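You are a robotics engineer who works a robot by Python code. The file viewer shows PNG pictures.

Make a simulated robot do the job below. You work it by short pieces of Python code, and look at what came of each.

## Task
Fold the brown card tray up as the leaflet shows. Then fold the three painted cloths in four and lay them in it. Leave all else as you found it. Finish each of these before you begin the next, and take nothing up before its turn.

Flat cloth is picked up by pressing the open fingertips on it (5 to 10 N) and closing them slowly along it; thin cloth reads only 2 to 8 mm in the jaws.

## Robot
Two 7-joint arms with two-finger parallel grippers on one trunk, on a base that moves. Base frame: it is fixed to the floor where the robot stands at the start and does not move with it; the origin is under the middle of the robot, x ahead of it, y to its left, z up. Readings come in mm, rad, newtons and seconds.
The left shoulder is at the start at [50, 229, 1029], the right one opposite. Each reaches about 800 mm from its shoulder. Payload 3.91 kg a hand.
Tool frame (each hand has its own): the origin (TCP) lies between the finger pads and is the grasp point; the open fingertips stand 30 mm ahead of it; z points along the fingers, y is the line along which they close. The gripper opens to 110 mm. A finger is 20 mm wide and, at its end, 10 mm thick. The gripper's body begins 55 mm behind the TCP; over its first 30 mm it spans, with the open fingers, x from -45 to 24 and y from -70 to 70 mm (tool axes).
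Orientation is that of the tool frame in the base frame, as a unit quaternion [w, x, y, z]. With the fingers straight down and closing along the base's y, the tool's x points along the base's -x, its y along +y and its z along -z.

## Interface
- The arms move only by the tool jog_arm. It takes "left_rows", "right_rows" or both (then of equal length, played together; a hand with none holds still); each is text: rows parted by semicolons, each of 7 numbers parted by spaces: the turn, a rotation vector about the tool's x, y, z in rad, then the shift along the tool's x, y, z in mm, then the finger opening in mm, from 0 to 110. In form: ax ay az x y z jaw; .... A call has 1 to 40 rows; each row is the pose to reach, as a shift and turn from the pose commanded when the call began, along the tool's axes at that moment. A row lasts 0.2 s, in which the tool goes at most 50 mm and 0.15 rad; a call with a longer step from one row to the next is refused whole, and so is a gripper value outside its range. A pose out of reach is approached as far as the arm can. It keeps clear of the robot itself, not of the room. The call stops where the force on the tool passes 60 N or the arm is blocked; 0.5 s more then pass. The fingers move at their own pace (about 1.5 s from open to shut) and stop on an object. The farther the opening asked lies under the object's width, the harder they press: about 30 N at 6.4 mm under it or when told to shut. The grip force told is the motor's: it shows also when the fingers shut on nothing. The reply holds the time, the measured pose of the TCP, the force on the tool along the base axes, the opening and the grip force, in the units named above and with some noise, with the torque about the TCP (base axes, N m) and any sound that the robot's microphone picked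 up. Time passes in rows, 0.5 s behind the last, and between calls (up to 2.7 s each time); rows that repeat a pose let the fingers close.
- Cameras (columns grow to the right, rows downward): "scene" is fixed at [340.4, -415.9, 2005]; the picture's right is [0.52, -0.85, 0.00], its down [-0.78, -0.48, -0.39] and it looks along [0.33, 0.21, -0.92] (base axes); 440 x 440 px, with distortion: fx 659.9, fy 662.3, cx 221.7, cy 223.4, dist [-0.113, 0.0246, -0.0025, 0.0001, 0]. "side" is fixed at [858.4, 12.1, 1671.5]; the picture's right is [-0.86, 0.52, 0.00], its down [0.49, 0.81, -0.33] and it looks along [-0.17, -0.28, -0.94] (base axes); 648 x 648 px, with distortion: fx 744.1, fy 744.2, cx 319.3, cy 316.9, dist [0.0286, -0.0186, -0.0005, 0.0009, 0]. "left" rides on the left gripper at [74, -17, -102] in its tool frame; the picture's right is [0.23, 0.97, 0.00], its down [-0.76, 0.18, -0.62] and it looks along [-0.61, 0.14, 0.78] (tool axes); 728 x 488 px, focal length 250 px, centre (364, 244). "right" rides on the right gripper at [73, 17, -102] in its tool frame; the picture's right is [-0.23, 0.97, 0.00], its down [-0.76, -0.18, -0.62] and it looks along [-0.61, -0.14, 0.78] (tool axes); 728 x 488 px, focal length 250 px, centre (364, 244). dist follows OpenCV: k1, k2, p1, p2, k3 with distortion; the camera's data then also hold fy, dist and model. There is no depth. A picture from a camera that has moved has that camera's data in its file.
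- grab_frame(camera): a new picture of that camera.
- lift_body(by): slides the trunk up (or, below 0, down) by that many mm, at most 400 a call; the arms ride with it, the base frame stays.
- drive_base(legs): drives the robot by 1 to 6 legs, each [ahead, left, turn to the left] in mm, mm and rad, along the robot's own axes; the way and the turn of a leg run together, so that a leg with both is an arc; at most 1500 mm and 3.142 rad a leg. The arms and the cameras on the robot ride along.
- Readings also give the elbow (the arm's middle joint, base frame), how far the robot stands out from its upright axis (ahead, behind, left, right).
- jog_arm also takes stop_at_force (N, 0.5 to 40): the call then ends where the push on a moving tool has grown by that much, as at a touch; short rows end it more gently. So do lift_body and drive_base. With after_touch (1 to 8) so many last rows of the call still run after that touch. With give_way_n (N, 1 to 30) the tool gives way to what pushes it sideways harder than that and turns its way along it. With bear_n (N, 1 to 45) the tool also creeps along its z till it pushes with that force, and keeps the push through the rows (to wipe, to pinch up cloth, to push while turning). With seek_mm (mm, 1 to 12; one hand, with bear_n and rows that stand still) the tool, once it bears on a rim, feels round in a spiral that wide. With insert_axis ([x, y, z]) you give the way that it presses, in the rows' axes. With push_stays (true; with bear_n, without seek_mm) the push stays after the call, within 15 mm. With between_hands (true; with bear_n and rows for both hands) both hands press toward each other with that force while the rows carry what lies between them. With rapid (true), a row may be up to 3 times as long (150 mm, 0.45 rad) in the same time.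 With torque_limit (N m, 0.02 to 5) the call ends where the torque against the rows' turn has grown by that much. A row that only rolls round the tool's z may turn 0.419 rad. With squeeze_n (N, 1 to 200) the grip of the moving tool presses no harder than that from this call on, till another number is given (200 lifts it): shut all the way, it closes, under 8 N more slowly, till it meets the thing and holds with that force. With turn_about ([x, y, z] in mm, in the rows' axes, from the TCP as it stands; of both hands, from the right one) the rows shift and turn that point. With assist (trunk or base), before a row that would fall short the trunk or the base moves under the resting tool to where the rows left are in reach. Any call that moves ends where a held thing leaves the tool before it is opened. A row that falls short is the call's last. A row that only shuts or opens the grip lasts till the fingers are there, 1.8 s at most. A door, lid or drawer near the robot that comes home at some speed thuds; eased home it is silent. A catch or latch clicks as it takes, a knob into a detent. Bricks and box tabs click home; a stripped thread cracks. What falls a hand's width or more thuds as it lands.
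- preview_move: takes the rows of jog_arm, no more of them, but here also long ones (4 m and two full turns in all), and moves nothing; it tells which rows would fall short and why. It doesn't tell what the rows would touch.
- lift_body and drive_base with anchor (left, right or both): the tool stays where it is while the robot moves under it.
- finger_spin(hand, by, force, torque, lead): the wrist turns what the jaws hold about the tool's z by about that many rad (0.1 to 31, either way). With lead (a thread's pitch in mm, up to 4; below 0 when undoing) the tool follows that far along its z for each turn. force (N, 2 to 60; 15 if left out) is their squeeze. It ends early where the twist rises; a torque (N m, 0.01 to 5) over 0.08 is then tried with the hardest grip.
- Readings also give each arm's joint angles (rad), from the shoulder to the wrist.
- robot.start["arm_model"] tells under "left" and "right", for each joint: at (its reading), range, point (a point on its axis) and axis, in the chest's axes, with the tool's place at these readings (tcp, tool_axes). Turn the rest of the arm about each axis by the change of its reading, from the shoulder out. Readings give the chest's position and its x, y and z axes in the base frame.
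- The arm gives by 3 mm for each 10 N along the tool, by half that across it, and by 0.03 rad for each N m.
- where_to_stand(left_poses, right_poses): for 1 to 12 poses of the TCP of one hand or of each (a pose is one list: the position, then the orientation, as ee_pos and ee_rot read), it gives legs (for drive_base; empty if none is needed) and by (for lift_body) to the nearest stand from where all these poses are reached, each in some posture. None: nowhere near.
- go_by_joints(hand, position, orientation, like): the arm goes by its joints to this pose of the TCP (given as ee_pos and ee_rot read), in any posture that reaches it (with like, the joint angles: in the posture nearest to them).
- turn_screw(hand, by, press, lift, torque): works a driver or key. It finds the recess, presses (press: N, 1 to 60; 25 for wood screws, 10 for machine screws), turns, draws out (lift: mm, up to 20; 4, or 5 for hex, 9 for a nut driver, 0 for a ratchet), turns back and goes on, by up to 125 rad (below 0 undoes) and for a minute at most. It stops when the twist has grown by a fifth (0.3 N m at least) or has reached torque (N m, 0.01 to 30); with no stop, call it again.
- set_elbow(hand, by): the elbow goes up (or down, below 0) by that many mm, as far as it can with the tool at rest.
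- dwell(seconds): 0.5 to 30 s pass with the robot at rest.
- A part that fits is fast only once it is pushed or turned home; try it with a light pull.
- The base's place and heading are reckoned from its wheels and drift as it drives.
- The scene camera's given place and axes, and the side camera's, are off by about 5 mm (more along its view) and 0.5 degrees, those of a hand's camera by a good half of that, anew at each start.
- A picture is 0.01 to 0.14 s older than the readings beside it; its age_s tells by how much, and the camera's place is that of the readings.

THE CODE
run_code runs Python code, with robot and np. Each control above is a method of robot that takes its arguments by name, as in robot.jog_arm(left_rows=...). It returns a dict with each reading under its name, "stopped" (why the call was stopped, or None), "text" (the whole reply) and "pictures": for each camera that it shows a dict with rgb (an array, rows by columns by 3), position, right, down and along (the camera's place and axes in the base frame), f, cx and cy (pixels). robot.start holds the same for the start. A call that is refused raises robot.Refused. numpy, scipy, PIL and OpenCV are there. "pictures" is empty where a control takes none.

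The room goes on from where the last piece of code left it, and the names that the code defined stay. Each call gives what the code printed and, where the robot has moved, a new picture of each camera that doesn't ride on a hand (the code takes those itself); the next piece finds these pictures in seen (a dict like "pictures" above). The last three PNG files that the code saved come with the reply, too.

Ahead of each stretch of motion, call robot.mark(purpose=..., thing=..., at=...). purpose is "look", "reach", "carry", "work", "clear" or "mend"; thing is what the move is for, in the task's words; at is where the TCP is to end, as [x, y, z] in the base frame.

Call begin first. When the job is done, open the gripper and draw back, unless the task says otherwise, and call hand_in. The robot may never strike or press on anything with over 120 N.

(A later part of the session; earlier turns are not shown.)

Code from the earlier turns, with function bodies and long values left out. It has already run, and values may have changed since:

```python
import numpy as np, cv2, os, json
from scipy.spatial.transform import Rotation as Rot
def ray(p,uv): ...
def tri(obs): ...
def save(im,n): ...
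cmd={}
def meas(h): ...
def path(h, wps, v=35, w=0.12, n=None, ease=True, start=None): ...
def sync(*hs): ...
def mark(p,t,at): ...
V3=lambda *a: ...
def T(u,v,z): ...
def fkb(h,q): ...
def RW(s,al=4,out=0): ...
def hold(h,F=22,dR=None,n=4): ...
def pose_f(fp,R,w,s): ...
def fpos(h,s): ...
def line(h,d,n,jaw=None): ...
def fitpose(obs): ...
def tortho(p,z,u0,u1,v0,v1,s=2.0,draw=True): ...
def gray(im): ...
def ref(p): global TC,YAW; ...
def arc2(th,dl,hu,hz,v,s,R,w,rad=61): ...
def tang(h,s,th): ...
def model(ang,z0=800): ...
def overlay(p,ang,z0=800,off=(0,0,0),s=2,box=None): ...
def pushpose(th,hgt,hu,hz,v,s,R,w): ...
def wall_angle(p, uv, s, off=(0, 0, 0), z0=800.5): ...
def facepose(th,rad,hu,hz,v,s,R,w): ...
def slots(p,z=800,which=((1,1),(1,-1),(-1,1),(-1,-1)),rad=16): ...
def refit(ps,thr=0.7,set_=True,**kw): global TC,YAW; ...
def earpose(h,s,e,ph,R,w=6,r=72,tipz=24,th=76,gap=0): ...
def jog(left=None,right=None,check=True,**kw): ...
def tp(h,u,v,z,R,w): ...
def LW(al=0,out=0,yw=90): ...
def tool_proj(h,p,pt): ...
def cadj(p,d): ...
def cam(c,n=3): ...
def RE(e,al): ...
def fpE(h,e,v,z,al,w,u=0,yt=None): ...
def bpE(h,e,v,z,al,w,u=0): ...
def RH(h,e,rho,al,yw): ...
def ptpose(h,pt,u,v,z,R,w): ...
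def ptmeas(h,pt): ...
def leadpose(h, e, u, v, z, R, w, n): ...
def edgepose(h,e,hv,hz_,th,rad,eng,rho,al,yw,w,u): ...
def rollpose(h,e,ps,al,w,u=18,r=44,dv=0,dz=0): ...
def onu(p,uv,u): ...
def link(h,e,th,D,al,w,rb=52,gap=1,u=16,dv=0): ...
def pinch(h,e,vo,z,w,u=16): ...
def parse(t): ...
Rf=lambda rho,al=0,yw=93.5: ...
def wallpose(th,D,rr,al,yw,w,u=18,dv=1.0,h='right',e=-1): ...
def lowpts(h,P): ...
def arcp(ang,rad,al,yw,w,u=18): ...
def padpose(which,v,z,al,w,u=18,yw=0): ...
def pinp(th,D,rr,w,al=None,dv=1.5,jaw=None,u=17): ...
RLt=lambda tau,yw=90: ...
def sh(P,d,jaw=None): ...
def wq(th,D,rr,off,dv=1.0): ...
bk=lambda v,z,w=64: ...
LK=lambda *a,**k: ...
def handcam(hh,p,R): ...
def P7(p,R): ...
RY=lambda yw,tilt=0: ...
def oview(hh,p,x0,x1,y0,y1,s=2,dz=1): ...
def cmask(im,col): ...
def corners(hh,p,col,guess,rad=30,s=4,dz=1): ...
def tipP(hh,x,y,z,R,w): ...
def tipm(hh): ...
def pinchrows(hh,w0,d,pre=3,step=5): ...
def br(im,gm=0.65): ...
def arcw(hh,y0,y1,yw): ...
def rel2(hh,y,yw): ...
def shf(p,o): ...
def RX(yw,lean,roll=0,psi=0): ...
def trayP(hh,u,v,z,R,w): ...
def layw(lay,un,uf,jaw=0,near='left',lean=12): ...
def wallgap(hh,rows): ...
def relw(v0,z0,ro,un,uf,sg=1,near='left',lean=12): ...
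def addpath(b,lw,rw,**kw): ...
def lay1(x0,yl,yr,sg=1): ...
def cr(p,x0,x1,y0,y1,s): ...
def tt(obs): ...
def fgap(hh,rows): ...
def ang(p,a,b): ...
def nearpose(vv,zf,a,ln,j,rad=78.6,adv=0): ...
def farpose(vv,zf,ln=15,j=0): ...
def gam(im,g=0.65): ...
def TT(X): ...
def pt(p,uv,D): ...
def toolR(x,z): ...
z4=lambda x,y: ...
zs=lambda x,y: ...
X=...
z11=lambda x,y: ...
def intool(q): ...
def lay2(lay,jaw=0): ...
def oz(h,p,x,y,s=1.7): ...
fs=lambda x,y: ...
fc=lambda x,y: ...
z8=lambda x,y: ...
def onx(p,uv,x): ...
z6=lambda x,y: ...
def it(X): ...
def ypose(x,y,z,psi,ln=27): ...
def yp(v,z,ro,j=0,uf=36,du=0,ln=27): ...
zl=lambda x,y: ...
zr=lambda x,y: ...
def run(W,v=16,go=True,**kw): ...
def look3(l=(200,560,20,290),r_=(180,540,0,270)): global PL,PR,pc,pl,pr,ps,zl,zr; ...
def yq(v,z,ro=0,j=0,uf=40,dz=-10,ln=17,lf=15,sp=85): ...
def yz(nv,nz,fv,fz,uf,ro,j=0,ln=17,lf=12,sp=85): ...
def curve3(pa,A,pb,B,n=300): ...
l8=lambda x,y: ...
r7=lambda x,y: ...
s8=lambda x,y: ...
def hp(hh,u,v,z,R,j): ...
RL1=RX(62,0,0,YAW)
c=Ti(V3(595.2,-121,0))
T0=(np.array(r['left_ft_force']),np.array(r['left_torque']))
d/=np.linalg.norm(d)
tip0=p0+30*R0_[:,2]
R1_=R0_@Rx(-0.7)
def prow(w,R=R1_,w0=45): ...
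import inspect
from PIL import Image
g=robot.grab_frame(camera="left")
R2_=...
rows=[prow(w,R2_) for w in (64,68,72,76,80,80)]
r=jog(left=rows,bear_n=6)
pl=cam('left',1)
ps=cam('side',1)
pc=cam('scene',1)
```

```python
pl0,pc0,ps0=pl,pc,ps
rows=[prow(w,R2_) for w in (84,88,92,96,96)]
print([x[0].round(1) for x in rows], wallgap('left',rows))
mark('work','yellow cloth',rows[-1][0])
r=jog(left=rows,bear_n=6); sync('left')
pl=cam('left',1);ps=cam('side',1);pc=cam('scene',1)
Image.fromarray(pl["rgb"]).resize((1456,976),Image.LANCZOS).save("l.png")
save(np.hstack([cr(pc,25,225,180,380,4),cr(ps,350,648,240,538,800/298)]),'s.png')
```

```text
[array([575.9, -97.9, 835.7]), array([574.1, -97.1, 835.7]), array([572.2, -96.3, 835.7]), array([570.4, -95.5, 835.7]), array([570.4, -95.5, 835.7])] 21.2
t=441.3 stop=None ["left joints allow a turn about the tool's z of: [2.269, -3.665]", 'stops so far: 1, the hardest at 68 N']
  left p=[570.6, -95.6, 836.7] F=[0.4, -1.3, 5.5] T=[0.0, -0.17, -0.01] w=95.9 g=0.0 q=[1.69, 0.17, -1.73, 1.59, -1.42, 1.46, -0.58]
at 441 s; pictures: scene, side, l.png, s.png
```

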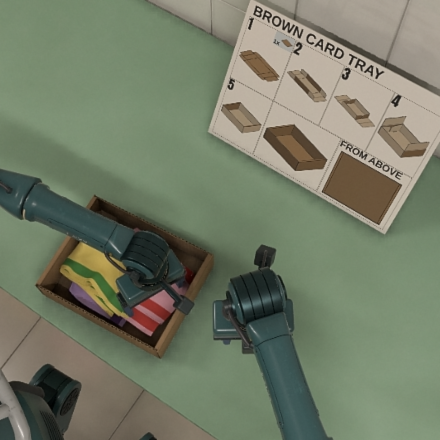

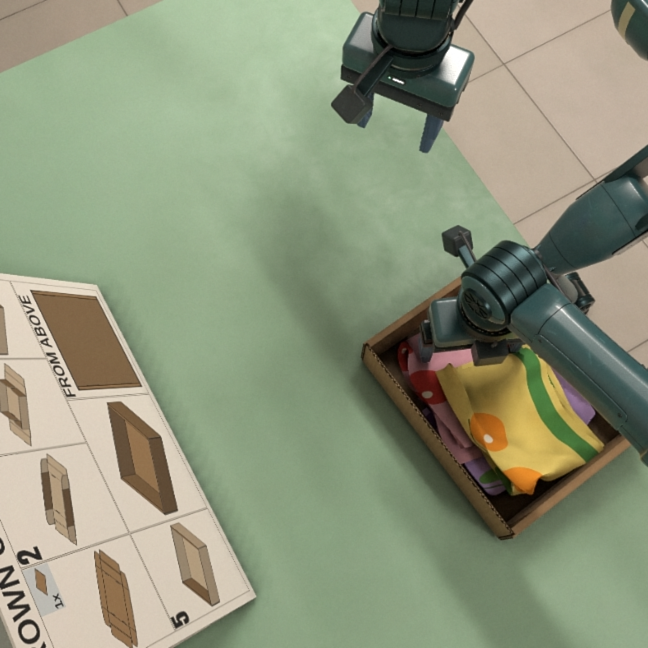

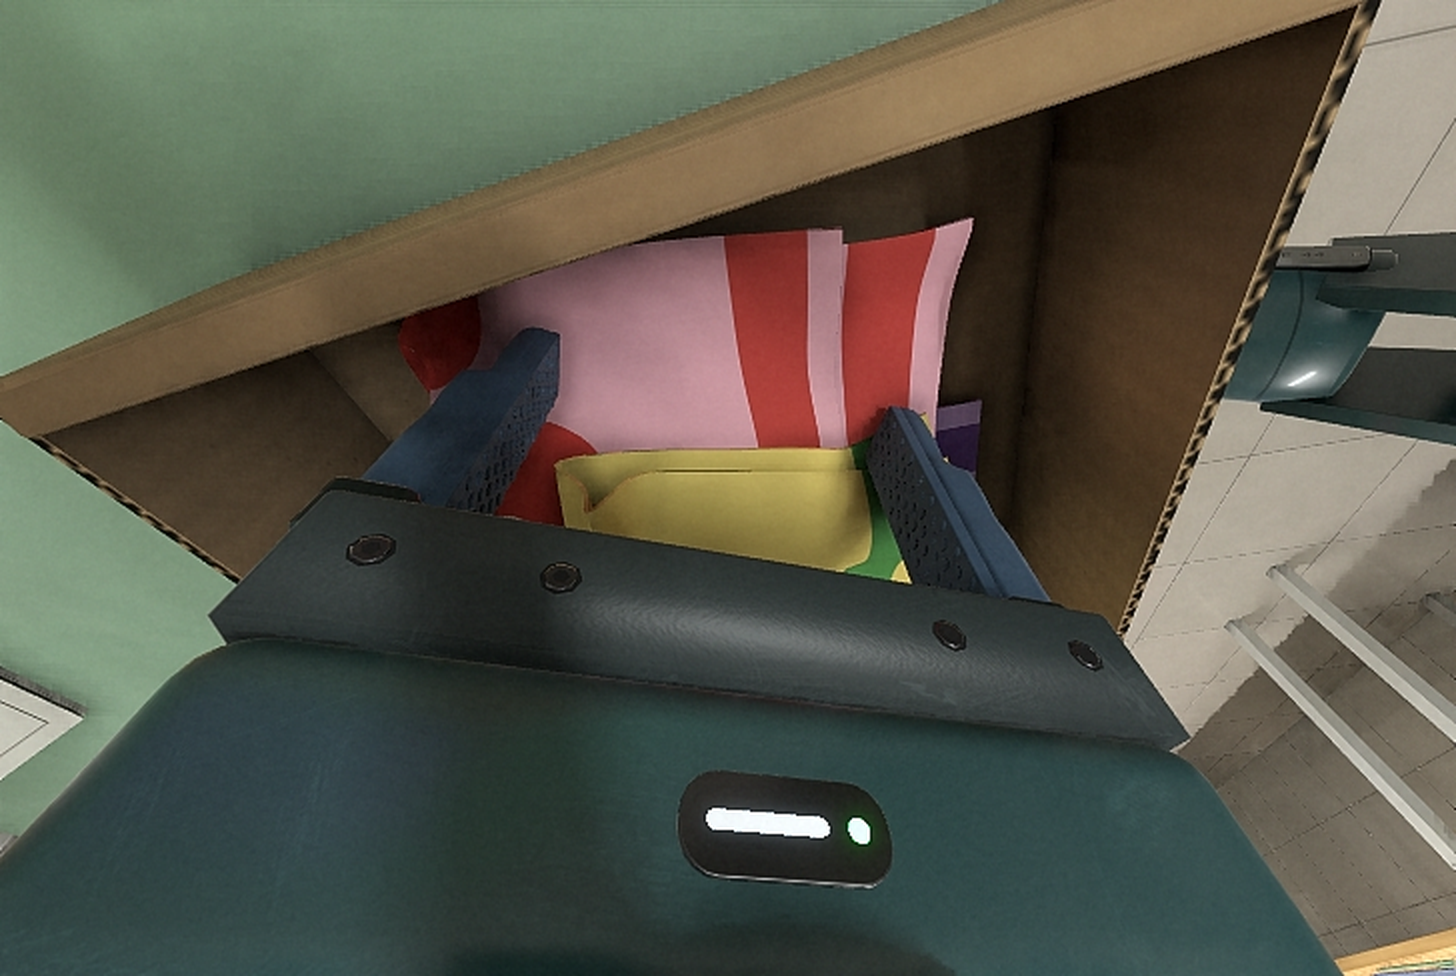

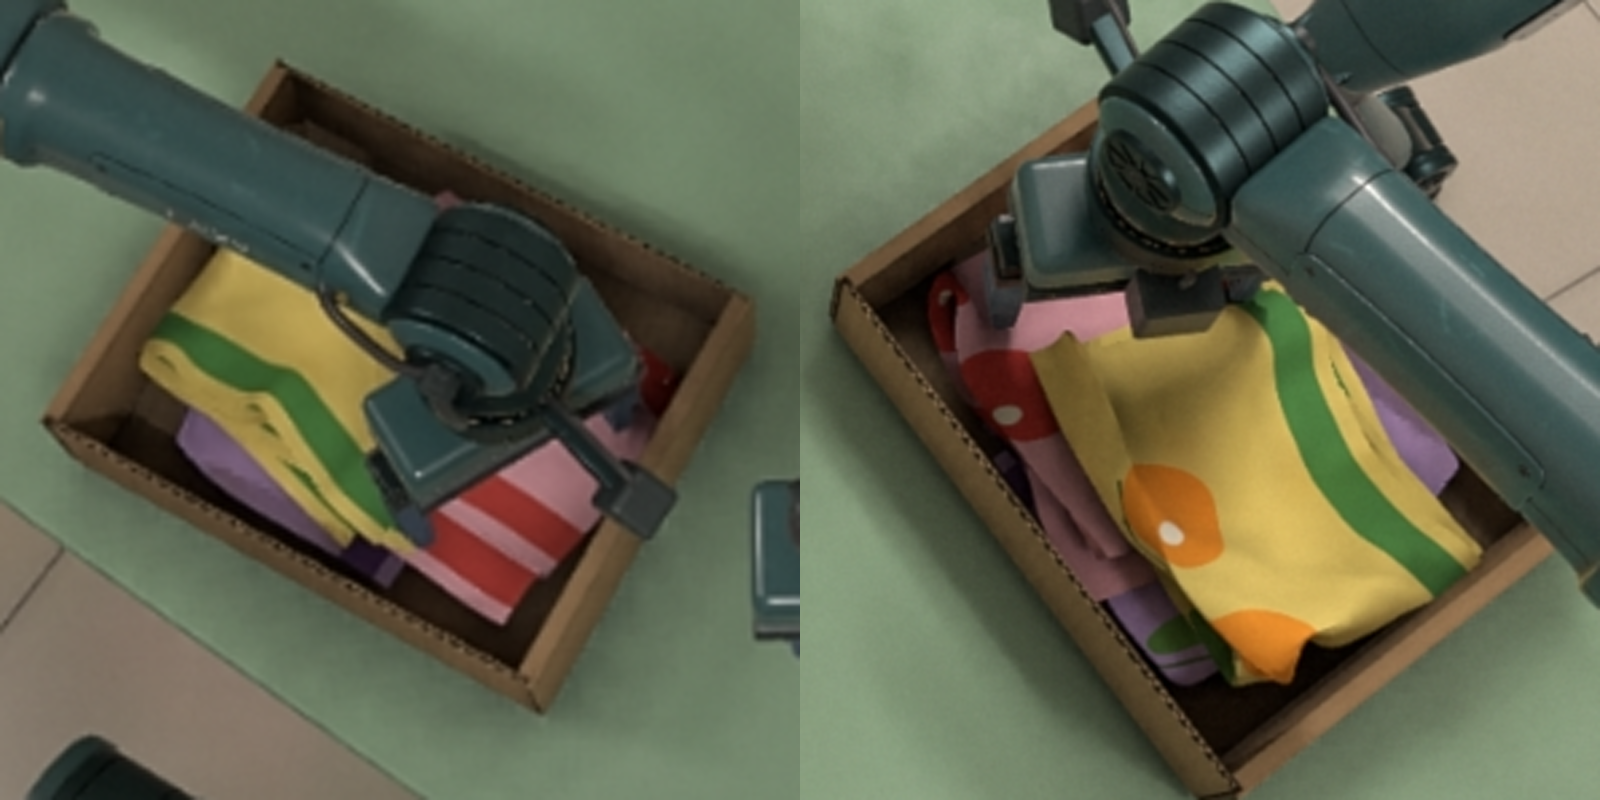

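```python
p_,R_=meas('left')
Rend=RX(np.radians(20),0) if False else None
Rup=R_
Rend=Rot.from_rotvec([0,0,-np.radians(45)]).as_matrix()@RL1 if False else Rot.from_rotvec([0,0,-np.radians(45)]).as_matrix()@R_
wps=[(p_+[0,0,25],R_,96),(p_+[0,0,95],R_,96),(p_+[-8,60,160],Rot.from_rotvec([0,0,-np.radians(10)]).as_matrix()@R_,90),(V3(540,230,1025),Rend,70)]
rows=path('left',wps,v=38)
print(len(rows),[x[0].round(0) for x in rows], wallgap('left',rows))
mark('clear','yellow cloth',rows[-1][0])
r=jog(left=rows)
pl=cam('left',1);ps=cam('side',1);pc=cam('scene',1)
Image.fromarray(pl["rgb"]).resize((1456,976),Image.LANCZOS).save("l.png")
save(np.hstack([cr(pc,25,225,180,380,4),cr(ps,350,648,240,538,800/298)]),'s.png')
```

```text
14 [array([571., -96., 854.]), array([571., -96., 890.]), array([571., -96., 926.]), array([569., -85., 959.]), array([566., -60., 984.]), array([562., -28., 999.]), array([ 558.,    6., 1006.]), array([ 555.,   41., 1013.]), array([ 552.,   76., 1017.]), array([ 549.,  111., 1021.]), array([ 546.,  147., 1023.]), array([ 543.,  182., 1024.]), array([ 541.,  218., 1025.]), array([ 540.,  230., 1025.])] 40.0
  ! left off by [ 1.8  1.9 -2.5]
t=444.5 stop=None ["left joints allow a turn about the tool's z of: [1.047, -5.061]", 'stops so far: 1, the hardest at 68 N']
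  left p=[541.8, 231.9, 1022.5] F=[-0.9, -0.4, -0.3] T=[0.06, -0.11, -0.02] w=70.6 g=0.1 q=[2.1, 1.1, -1.63, 1.88, -1.22, 1.93, -1.92]
at 444 s; pictures: scene, side, l.png, s.png
```

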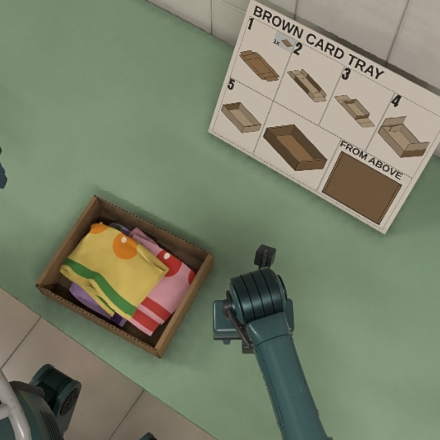

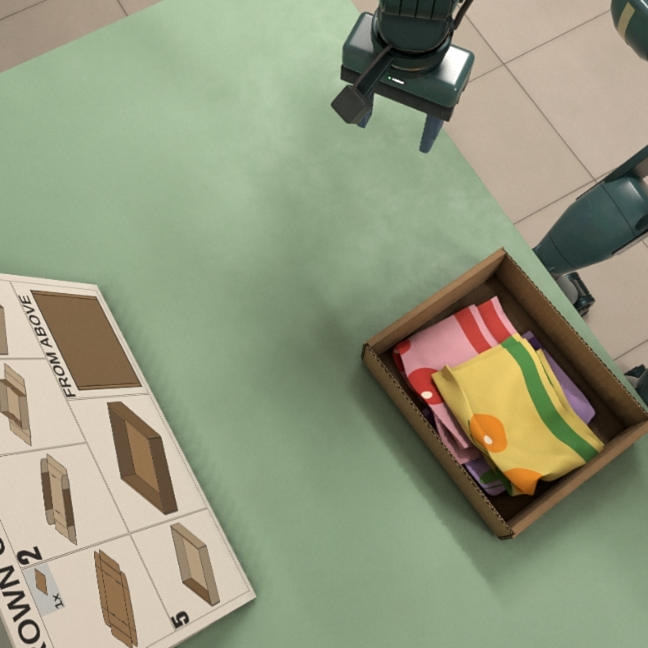

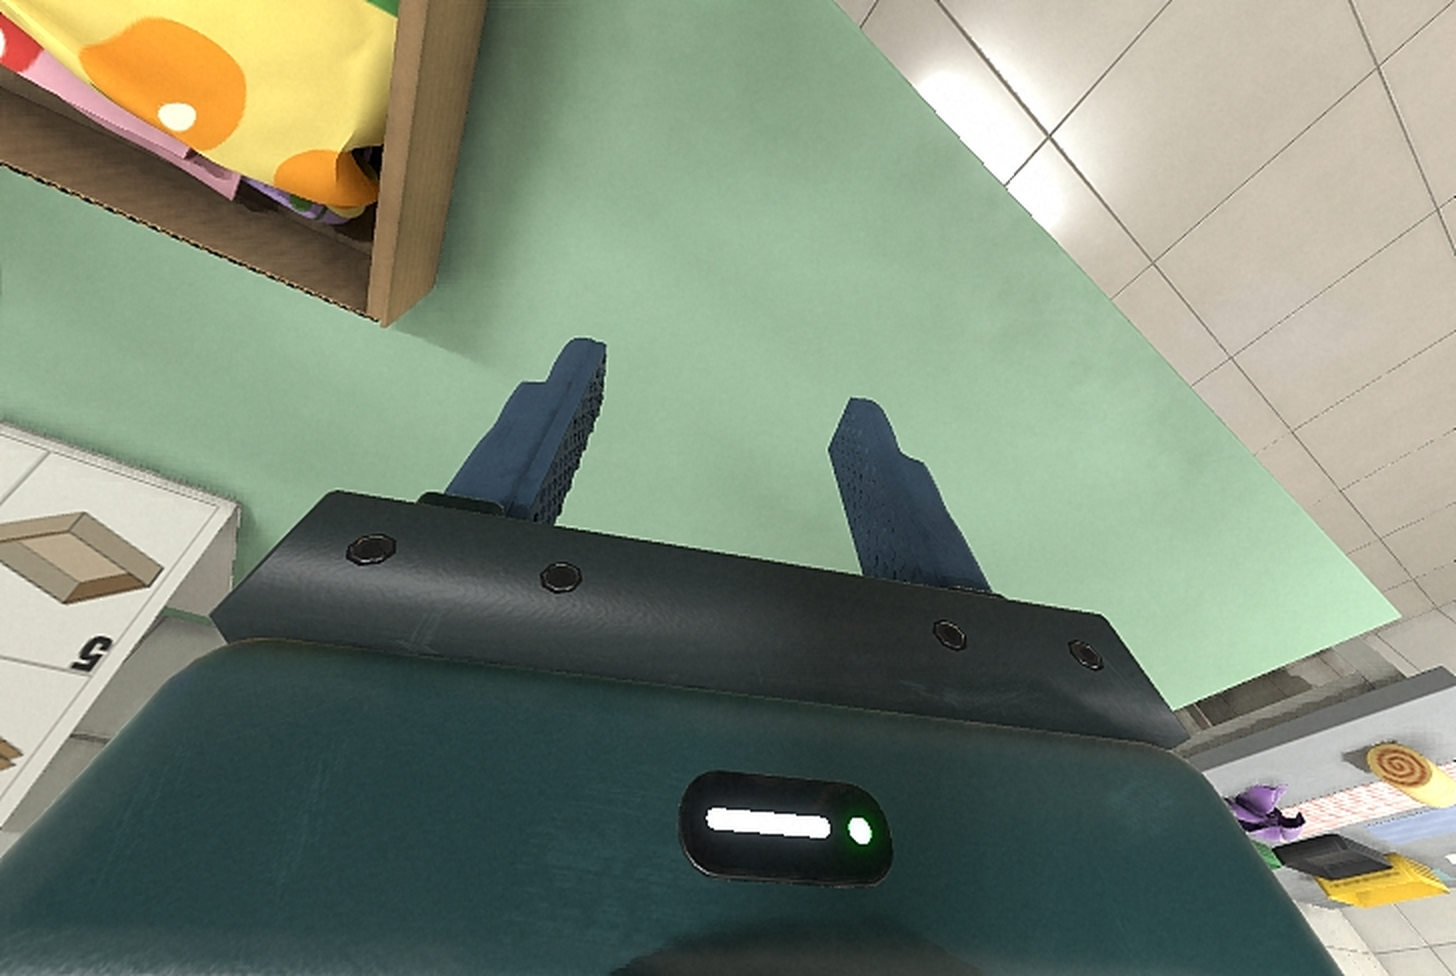

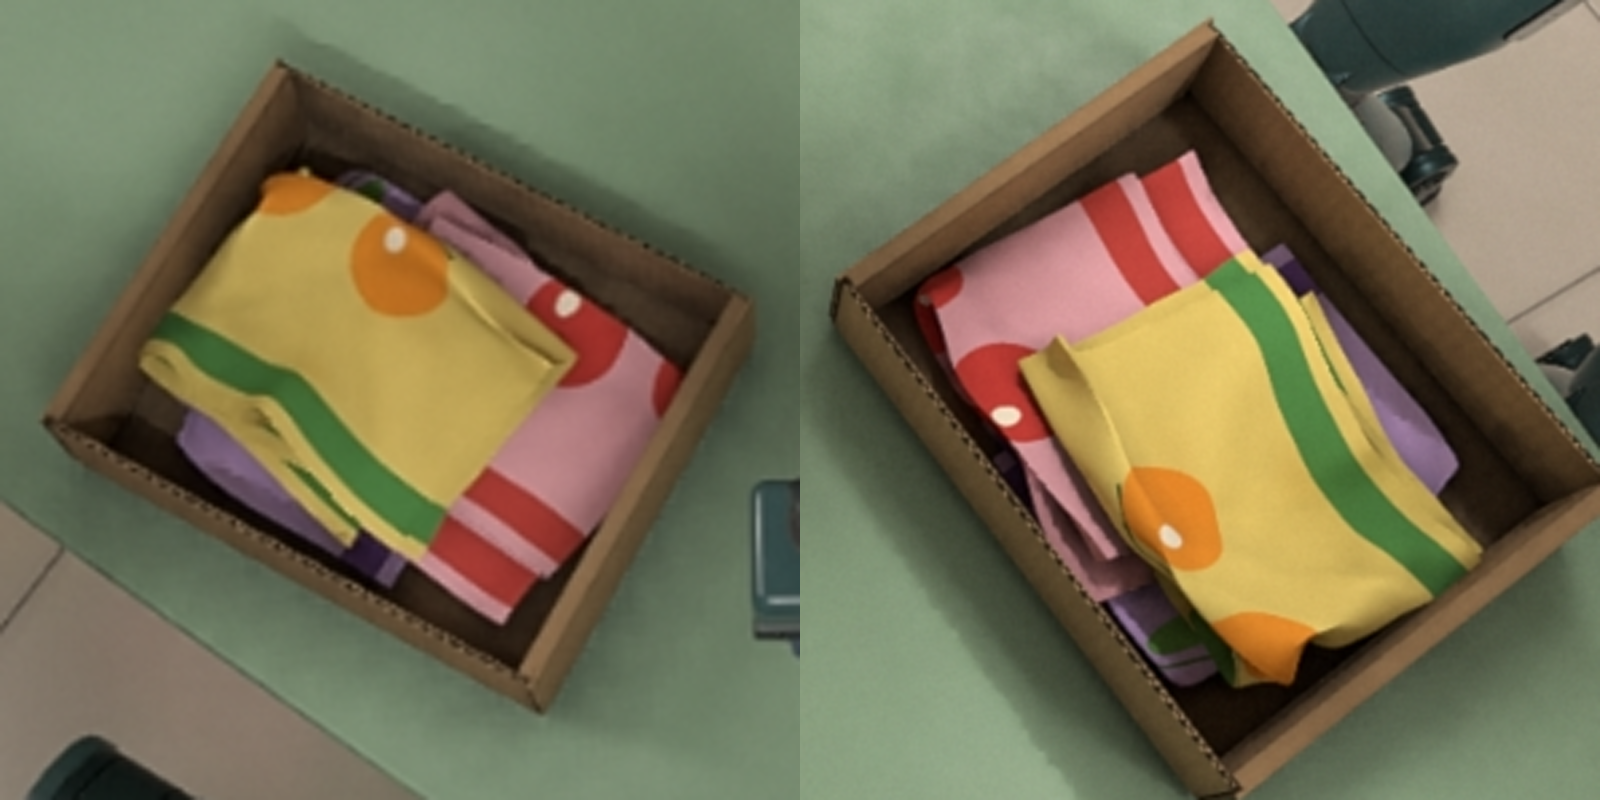

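```python
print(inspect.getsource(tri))
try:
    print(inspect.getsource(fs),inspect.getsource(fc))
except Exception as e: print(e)
for nm,a,b in [('top corner',(412,560),(1248,250)),('low corner',(348,545),(1314,292)),('dot',(395,240),(1170,537)),('hump',(290,380),(1335,470)),('fold green',(165,325),(1445,590)),('tray corner near-left',(45,420),(1610,478))]:
    try: print(nm,tt([(pc,fc(*a)),(ps,fs(*b))]))
    except Exception as e: print(nm,'err',e)
s0=robot.start['pictures']
A=np.hstack([s0['scene']['rgb'],pc['rgb']])
B=np.hstack([np.array(Image.fromarray(s0['side']['rgb']).resize((440,440))),np.array(Image.fromarray(ps['rgb']).resize((440,440)))])
Image.fromarray(np.vstack([A,B])).resize((1320,1320),Image.LANCZOS).save('cmp.png')
pr=cam('right',1);Image.fromarray(pr["rgb"]).resize((1456,976),Image.LANCZOS).save("r.png")
```

```text
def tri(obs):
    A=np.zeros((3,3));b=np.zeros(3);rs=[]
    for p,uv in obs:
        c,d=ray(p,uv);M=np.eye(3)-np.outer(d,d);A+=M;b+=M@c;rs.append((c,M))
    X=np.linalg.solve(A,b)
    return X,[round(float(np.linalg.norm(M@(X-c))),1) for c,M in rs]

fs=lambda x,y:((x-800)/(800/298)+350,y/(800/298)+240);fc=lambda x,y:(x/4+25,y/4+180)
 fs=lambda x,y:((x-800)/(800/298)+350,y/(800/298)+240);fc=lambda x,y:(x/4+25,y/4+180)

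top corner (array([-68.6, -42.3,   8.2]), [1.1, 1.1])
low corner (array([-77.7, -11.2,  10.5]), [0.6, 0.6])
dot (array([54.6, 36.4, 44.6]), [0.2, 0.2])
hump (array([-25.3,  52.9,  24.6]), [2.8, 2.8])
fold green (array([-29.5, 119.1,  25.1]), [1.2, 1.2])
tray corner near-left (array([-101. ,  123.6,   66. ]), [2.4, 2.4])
at 444 s; pictures: cmp.png, r.png
```

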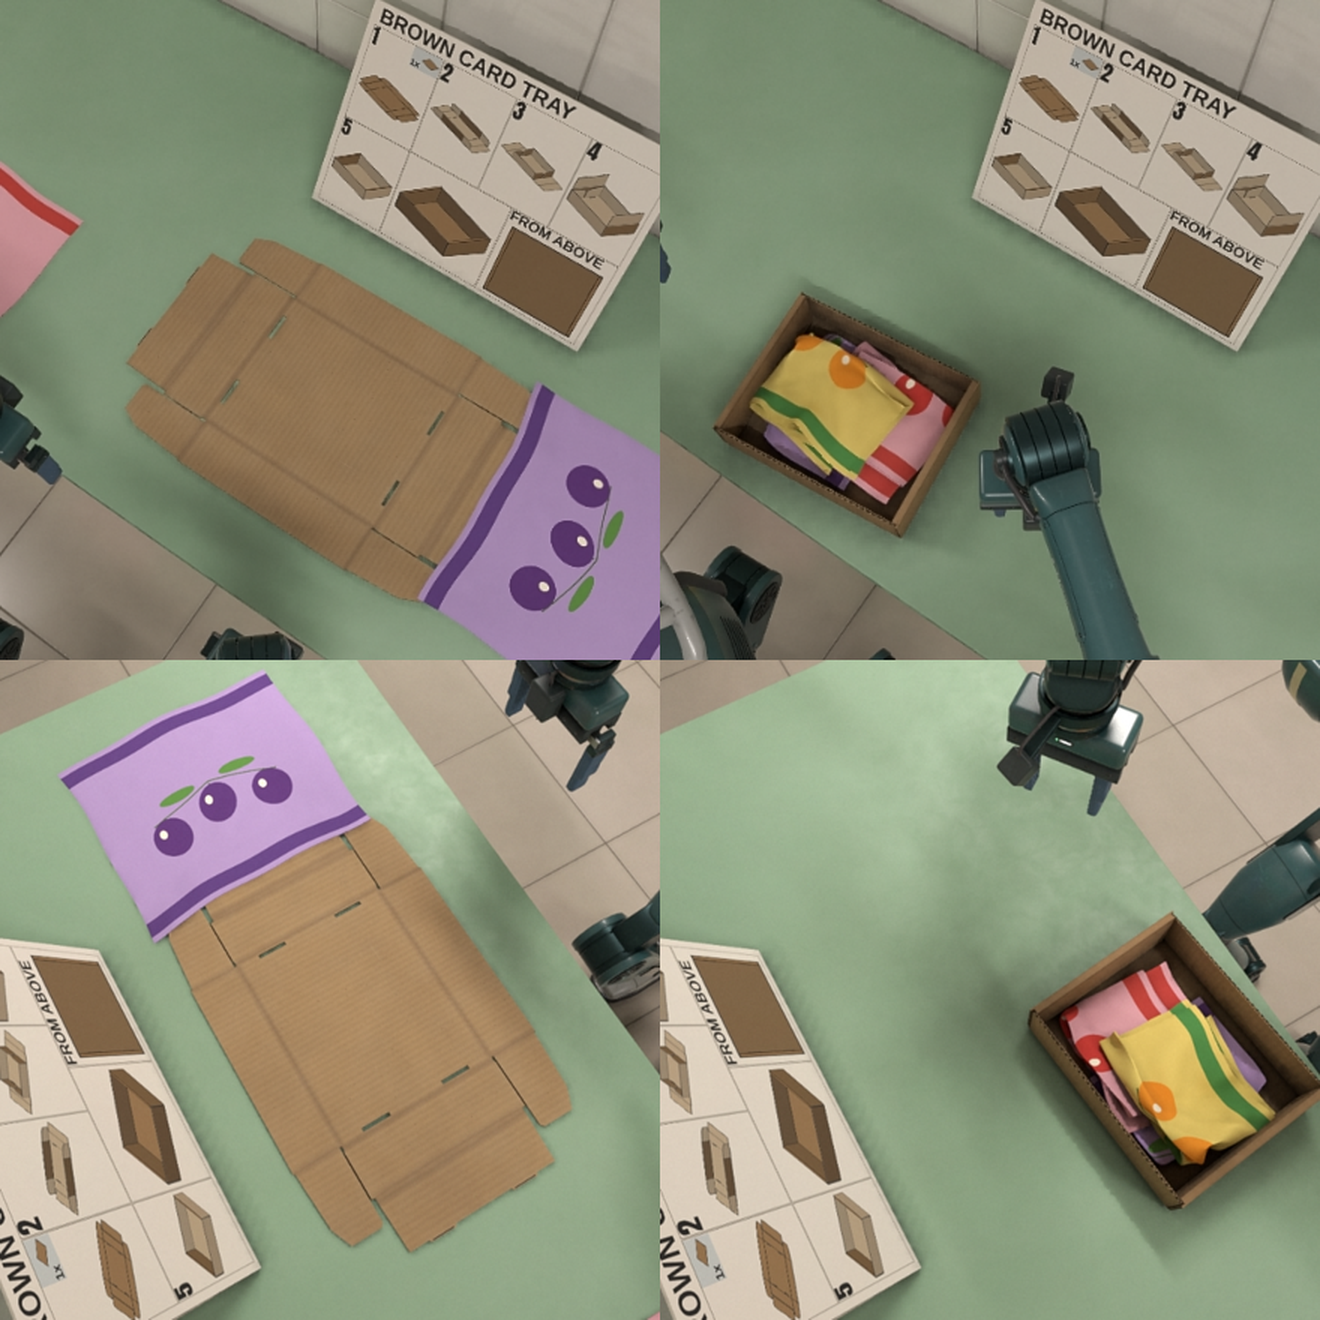

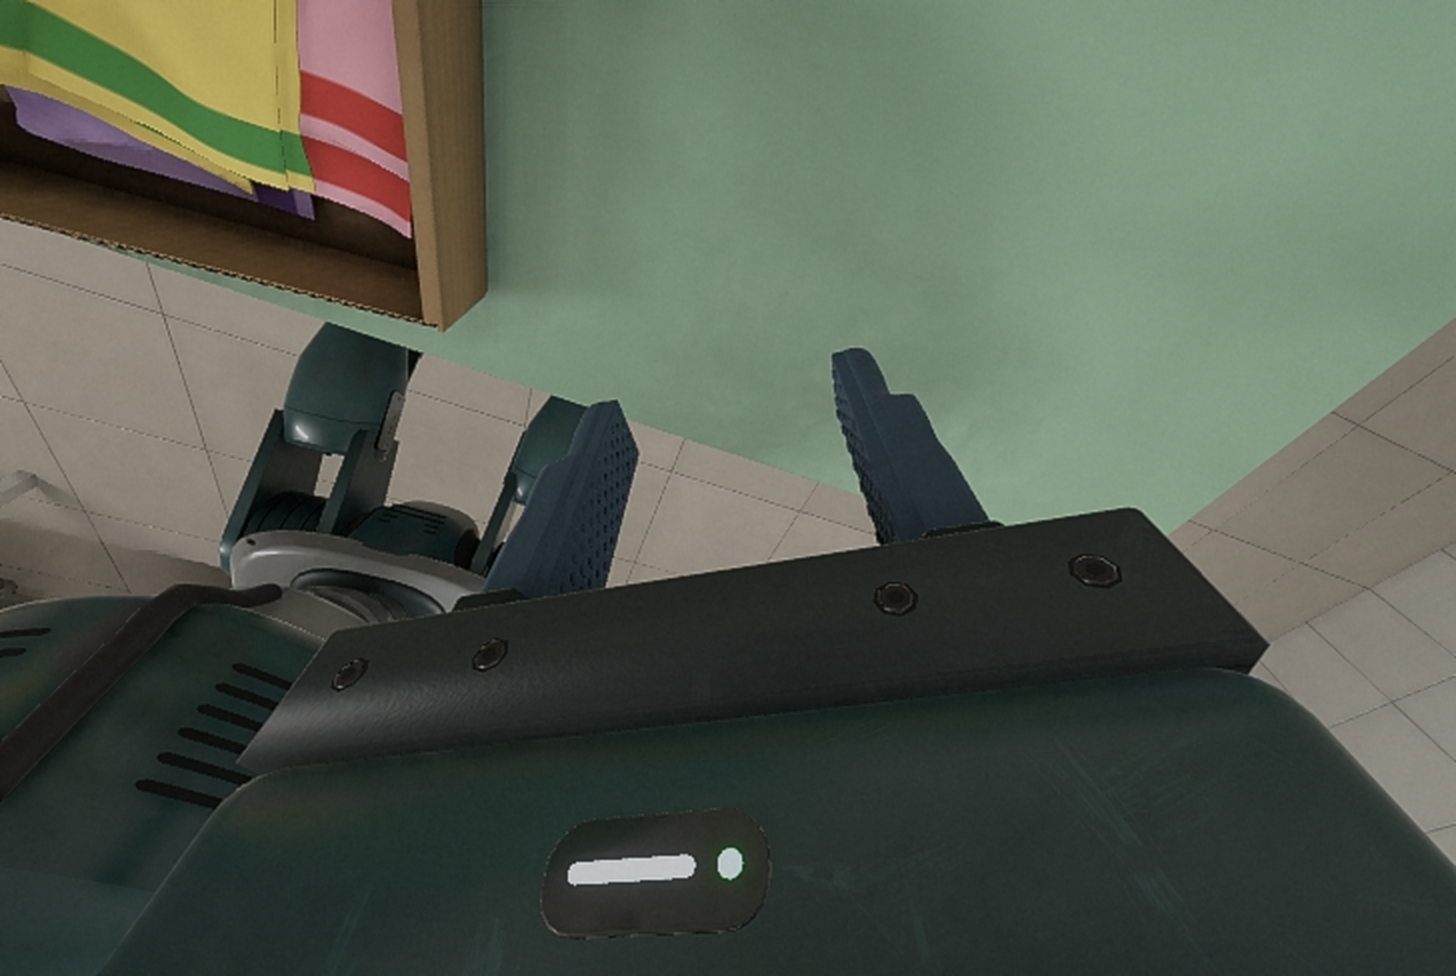

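```python
c,d_=ray(pc,(335/1.5,402/1.5));X=c+d_*(802-c[2])/d_[2];print(X.round(0), np.round(T(V3(0,0,800)),0), np.linalg.norm((X-T(V3(0,0,800)))[:2]))
```

```text
Traceback (most recent call last):
  File "code224", line 1, in <module>
    c,d_=ray(pc,(335/1.5,402/1.5));X=c+d_*(802-c[2])/d_[2];print(X.round(0), np.round(T(V3(0,0,800)),0), np.linalg.norm((X-T(V3(0,0,800)))[:2]))
                                                                                      ~^^^^^^^^^^^^^
TypeError: T() missing 2 required positional arguments: 'v' and 'z'
at 444 s; pictures: none, as the robot has not moved
```

```python
print(X.round(0), np.linalg.norm(X[:2]-np.array([574.9,-49.4])))
```

```text
[ 692. -191.  802.] 183.7824654800233
at 444 s; pictures: none, as the robot has not moved
```

Request:
hand_in()

```text
Handed in.
```

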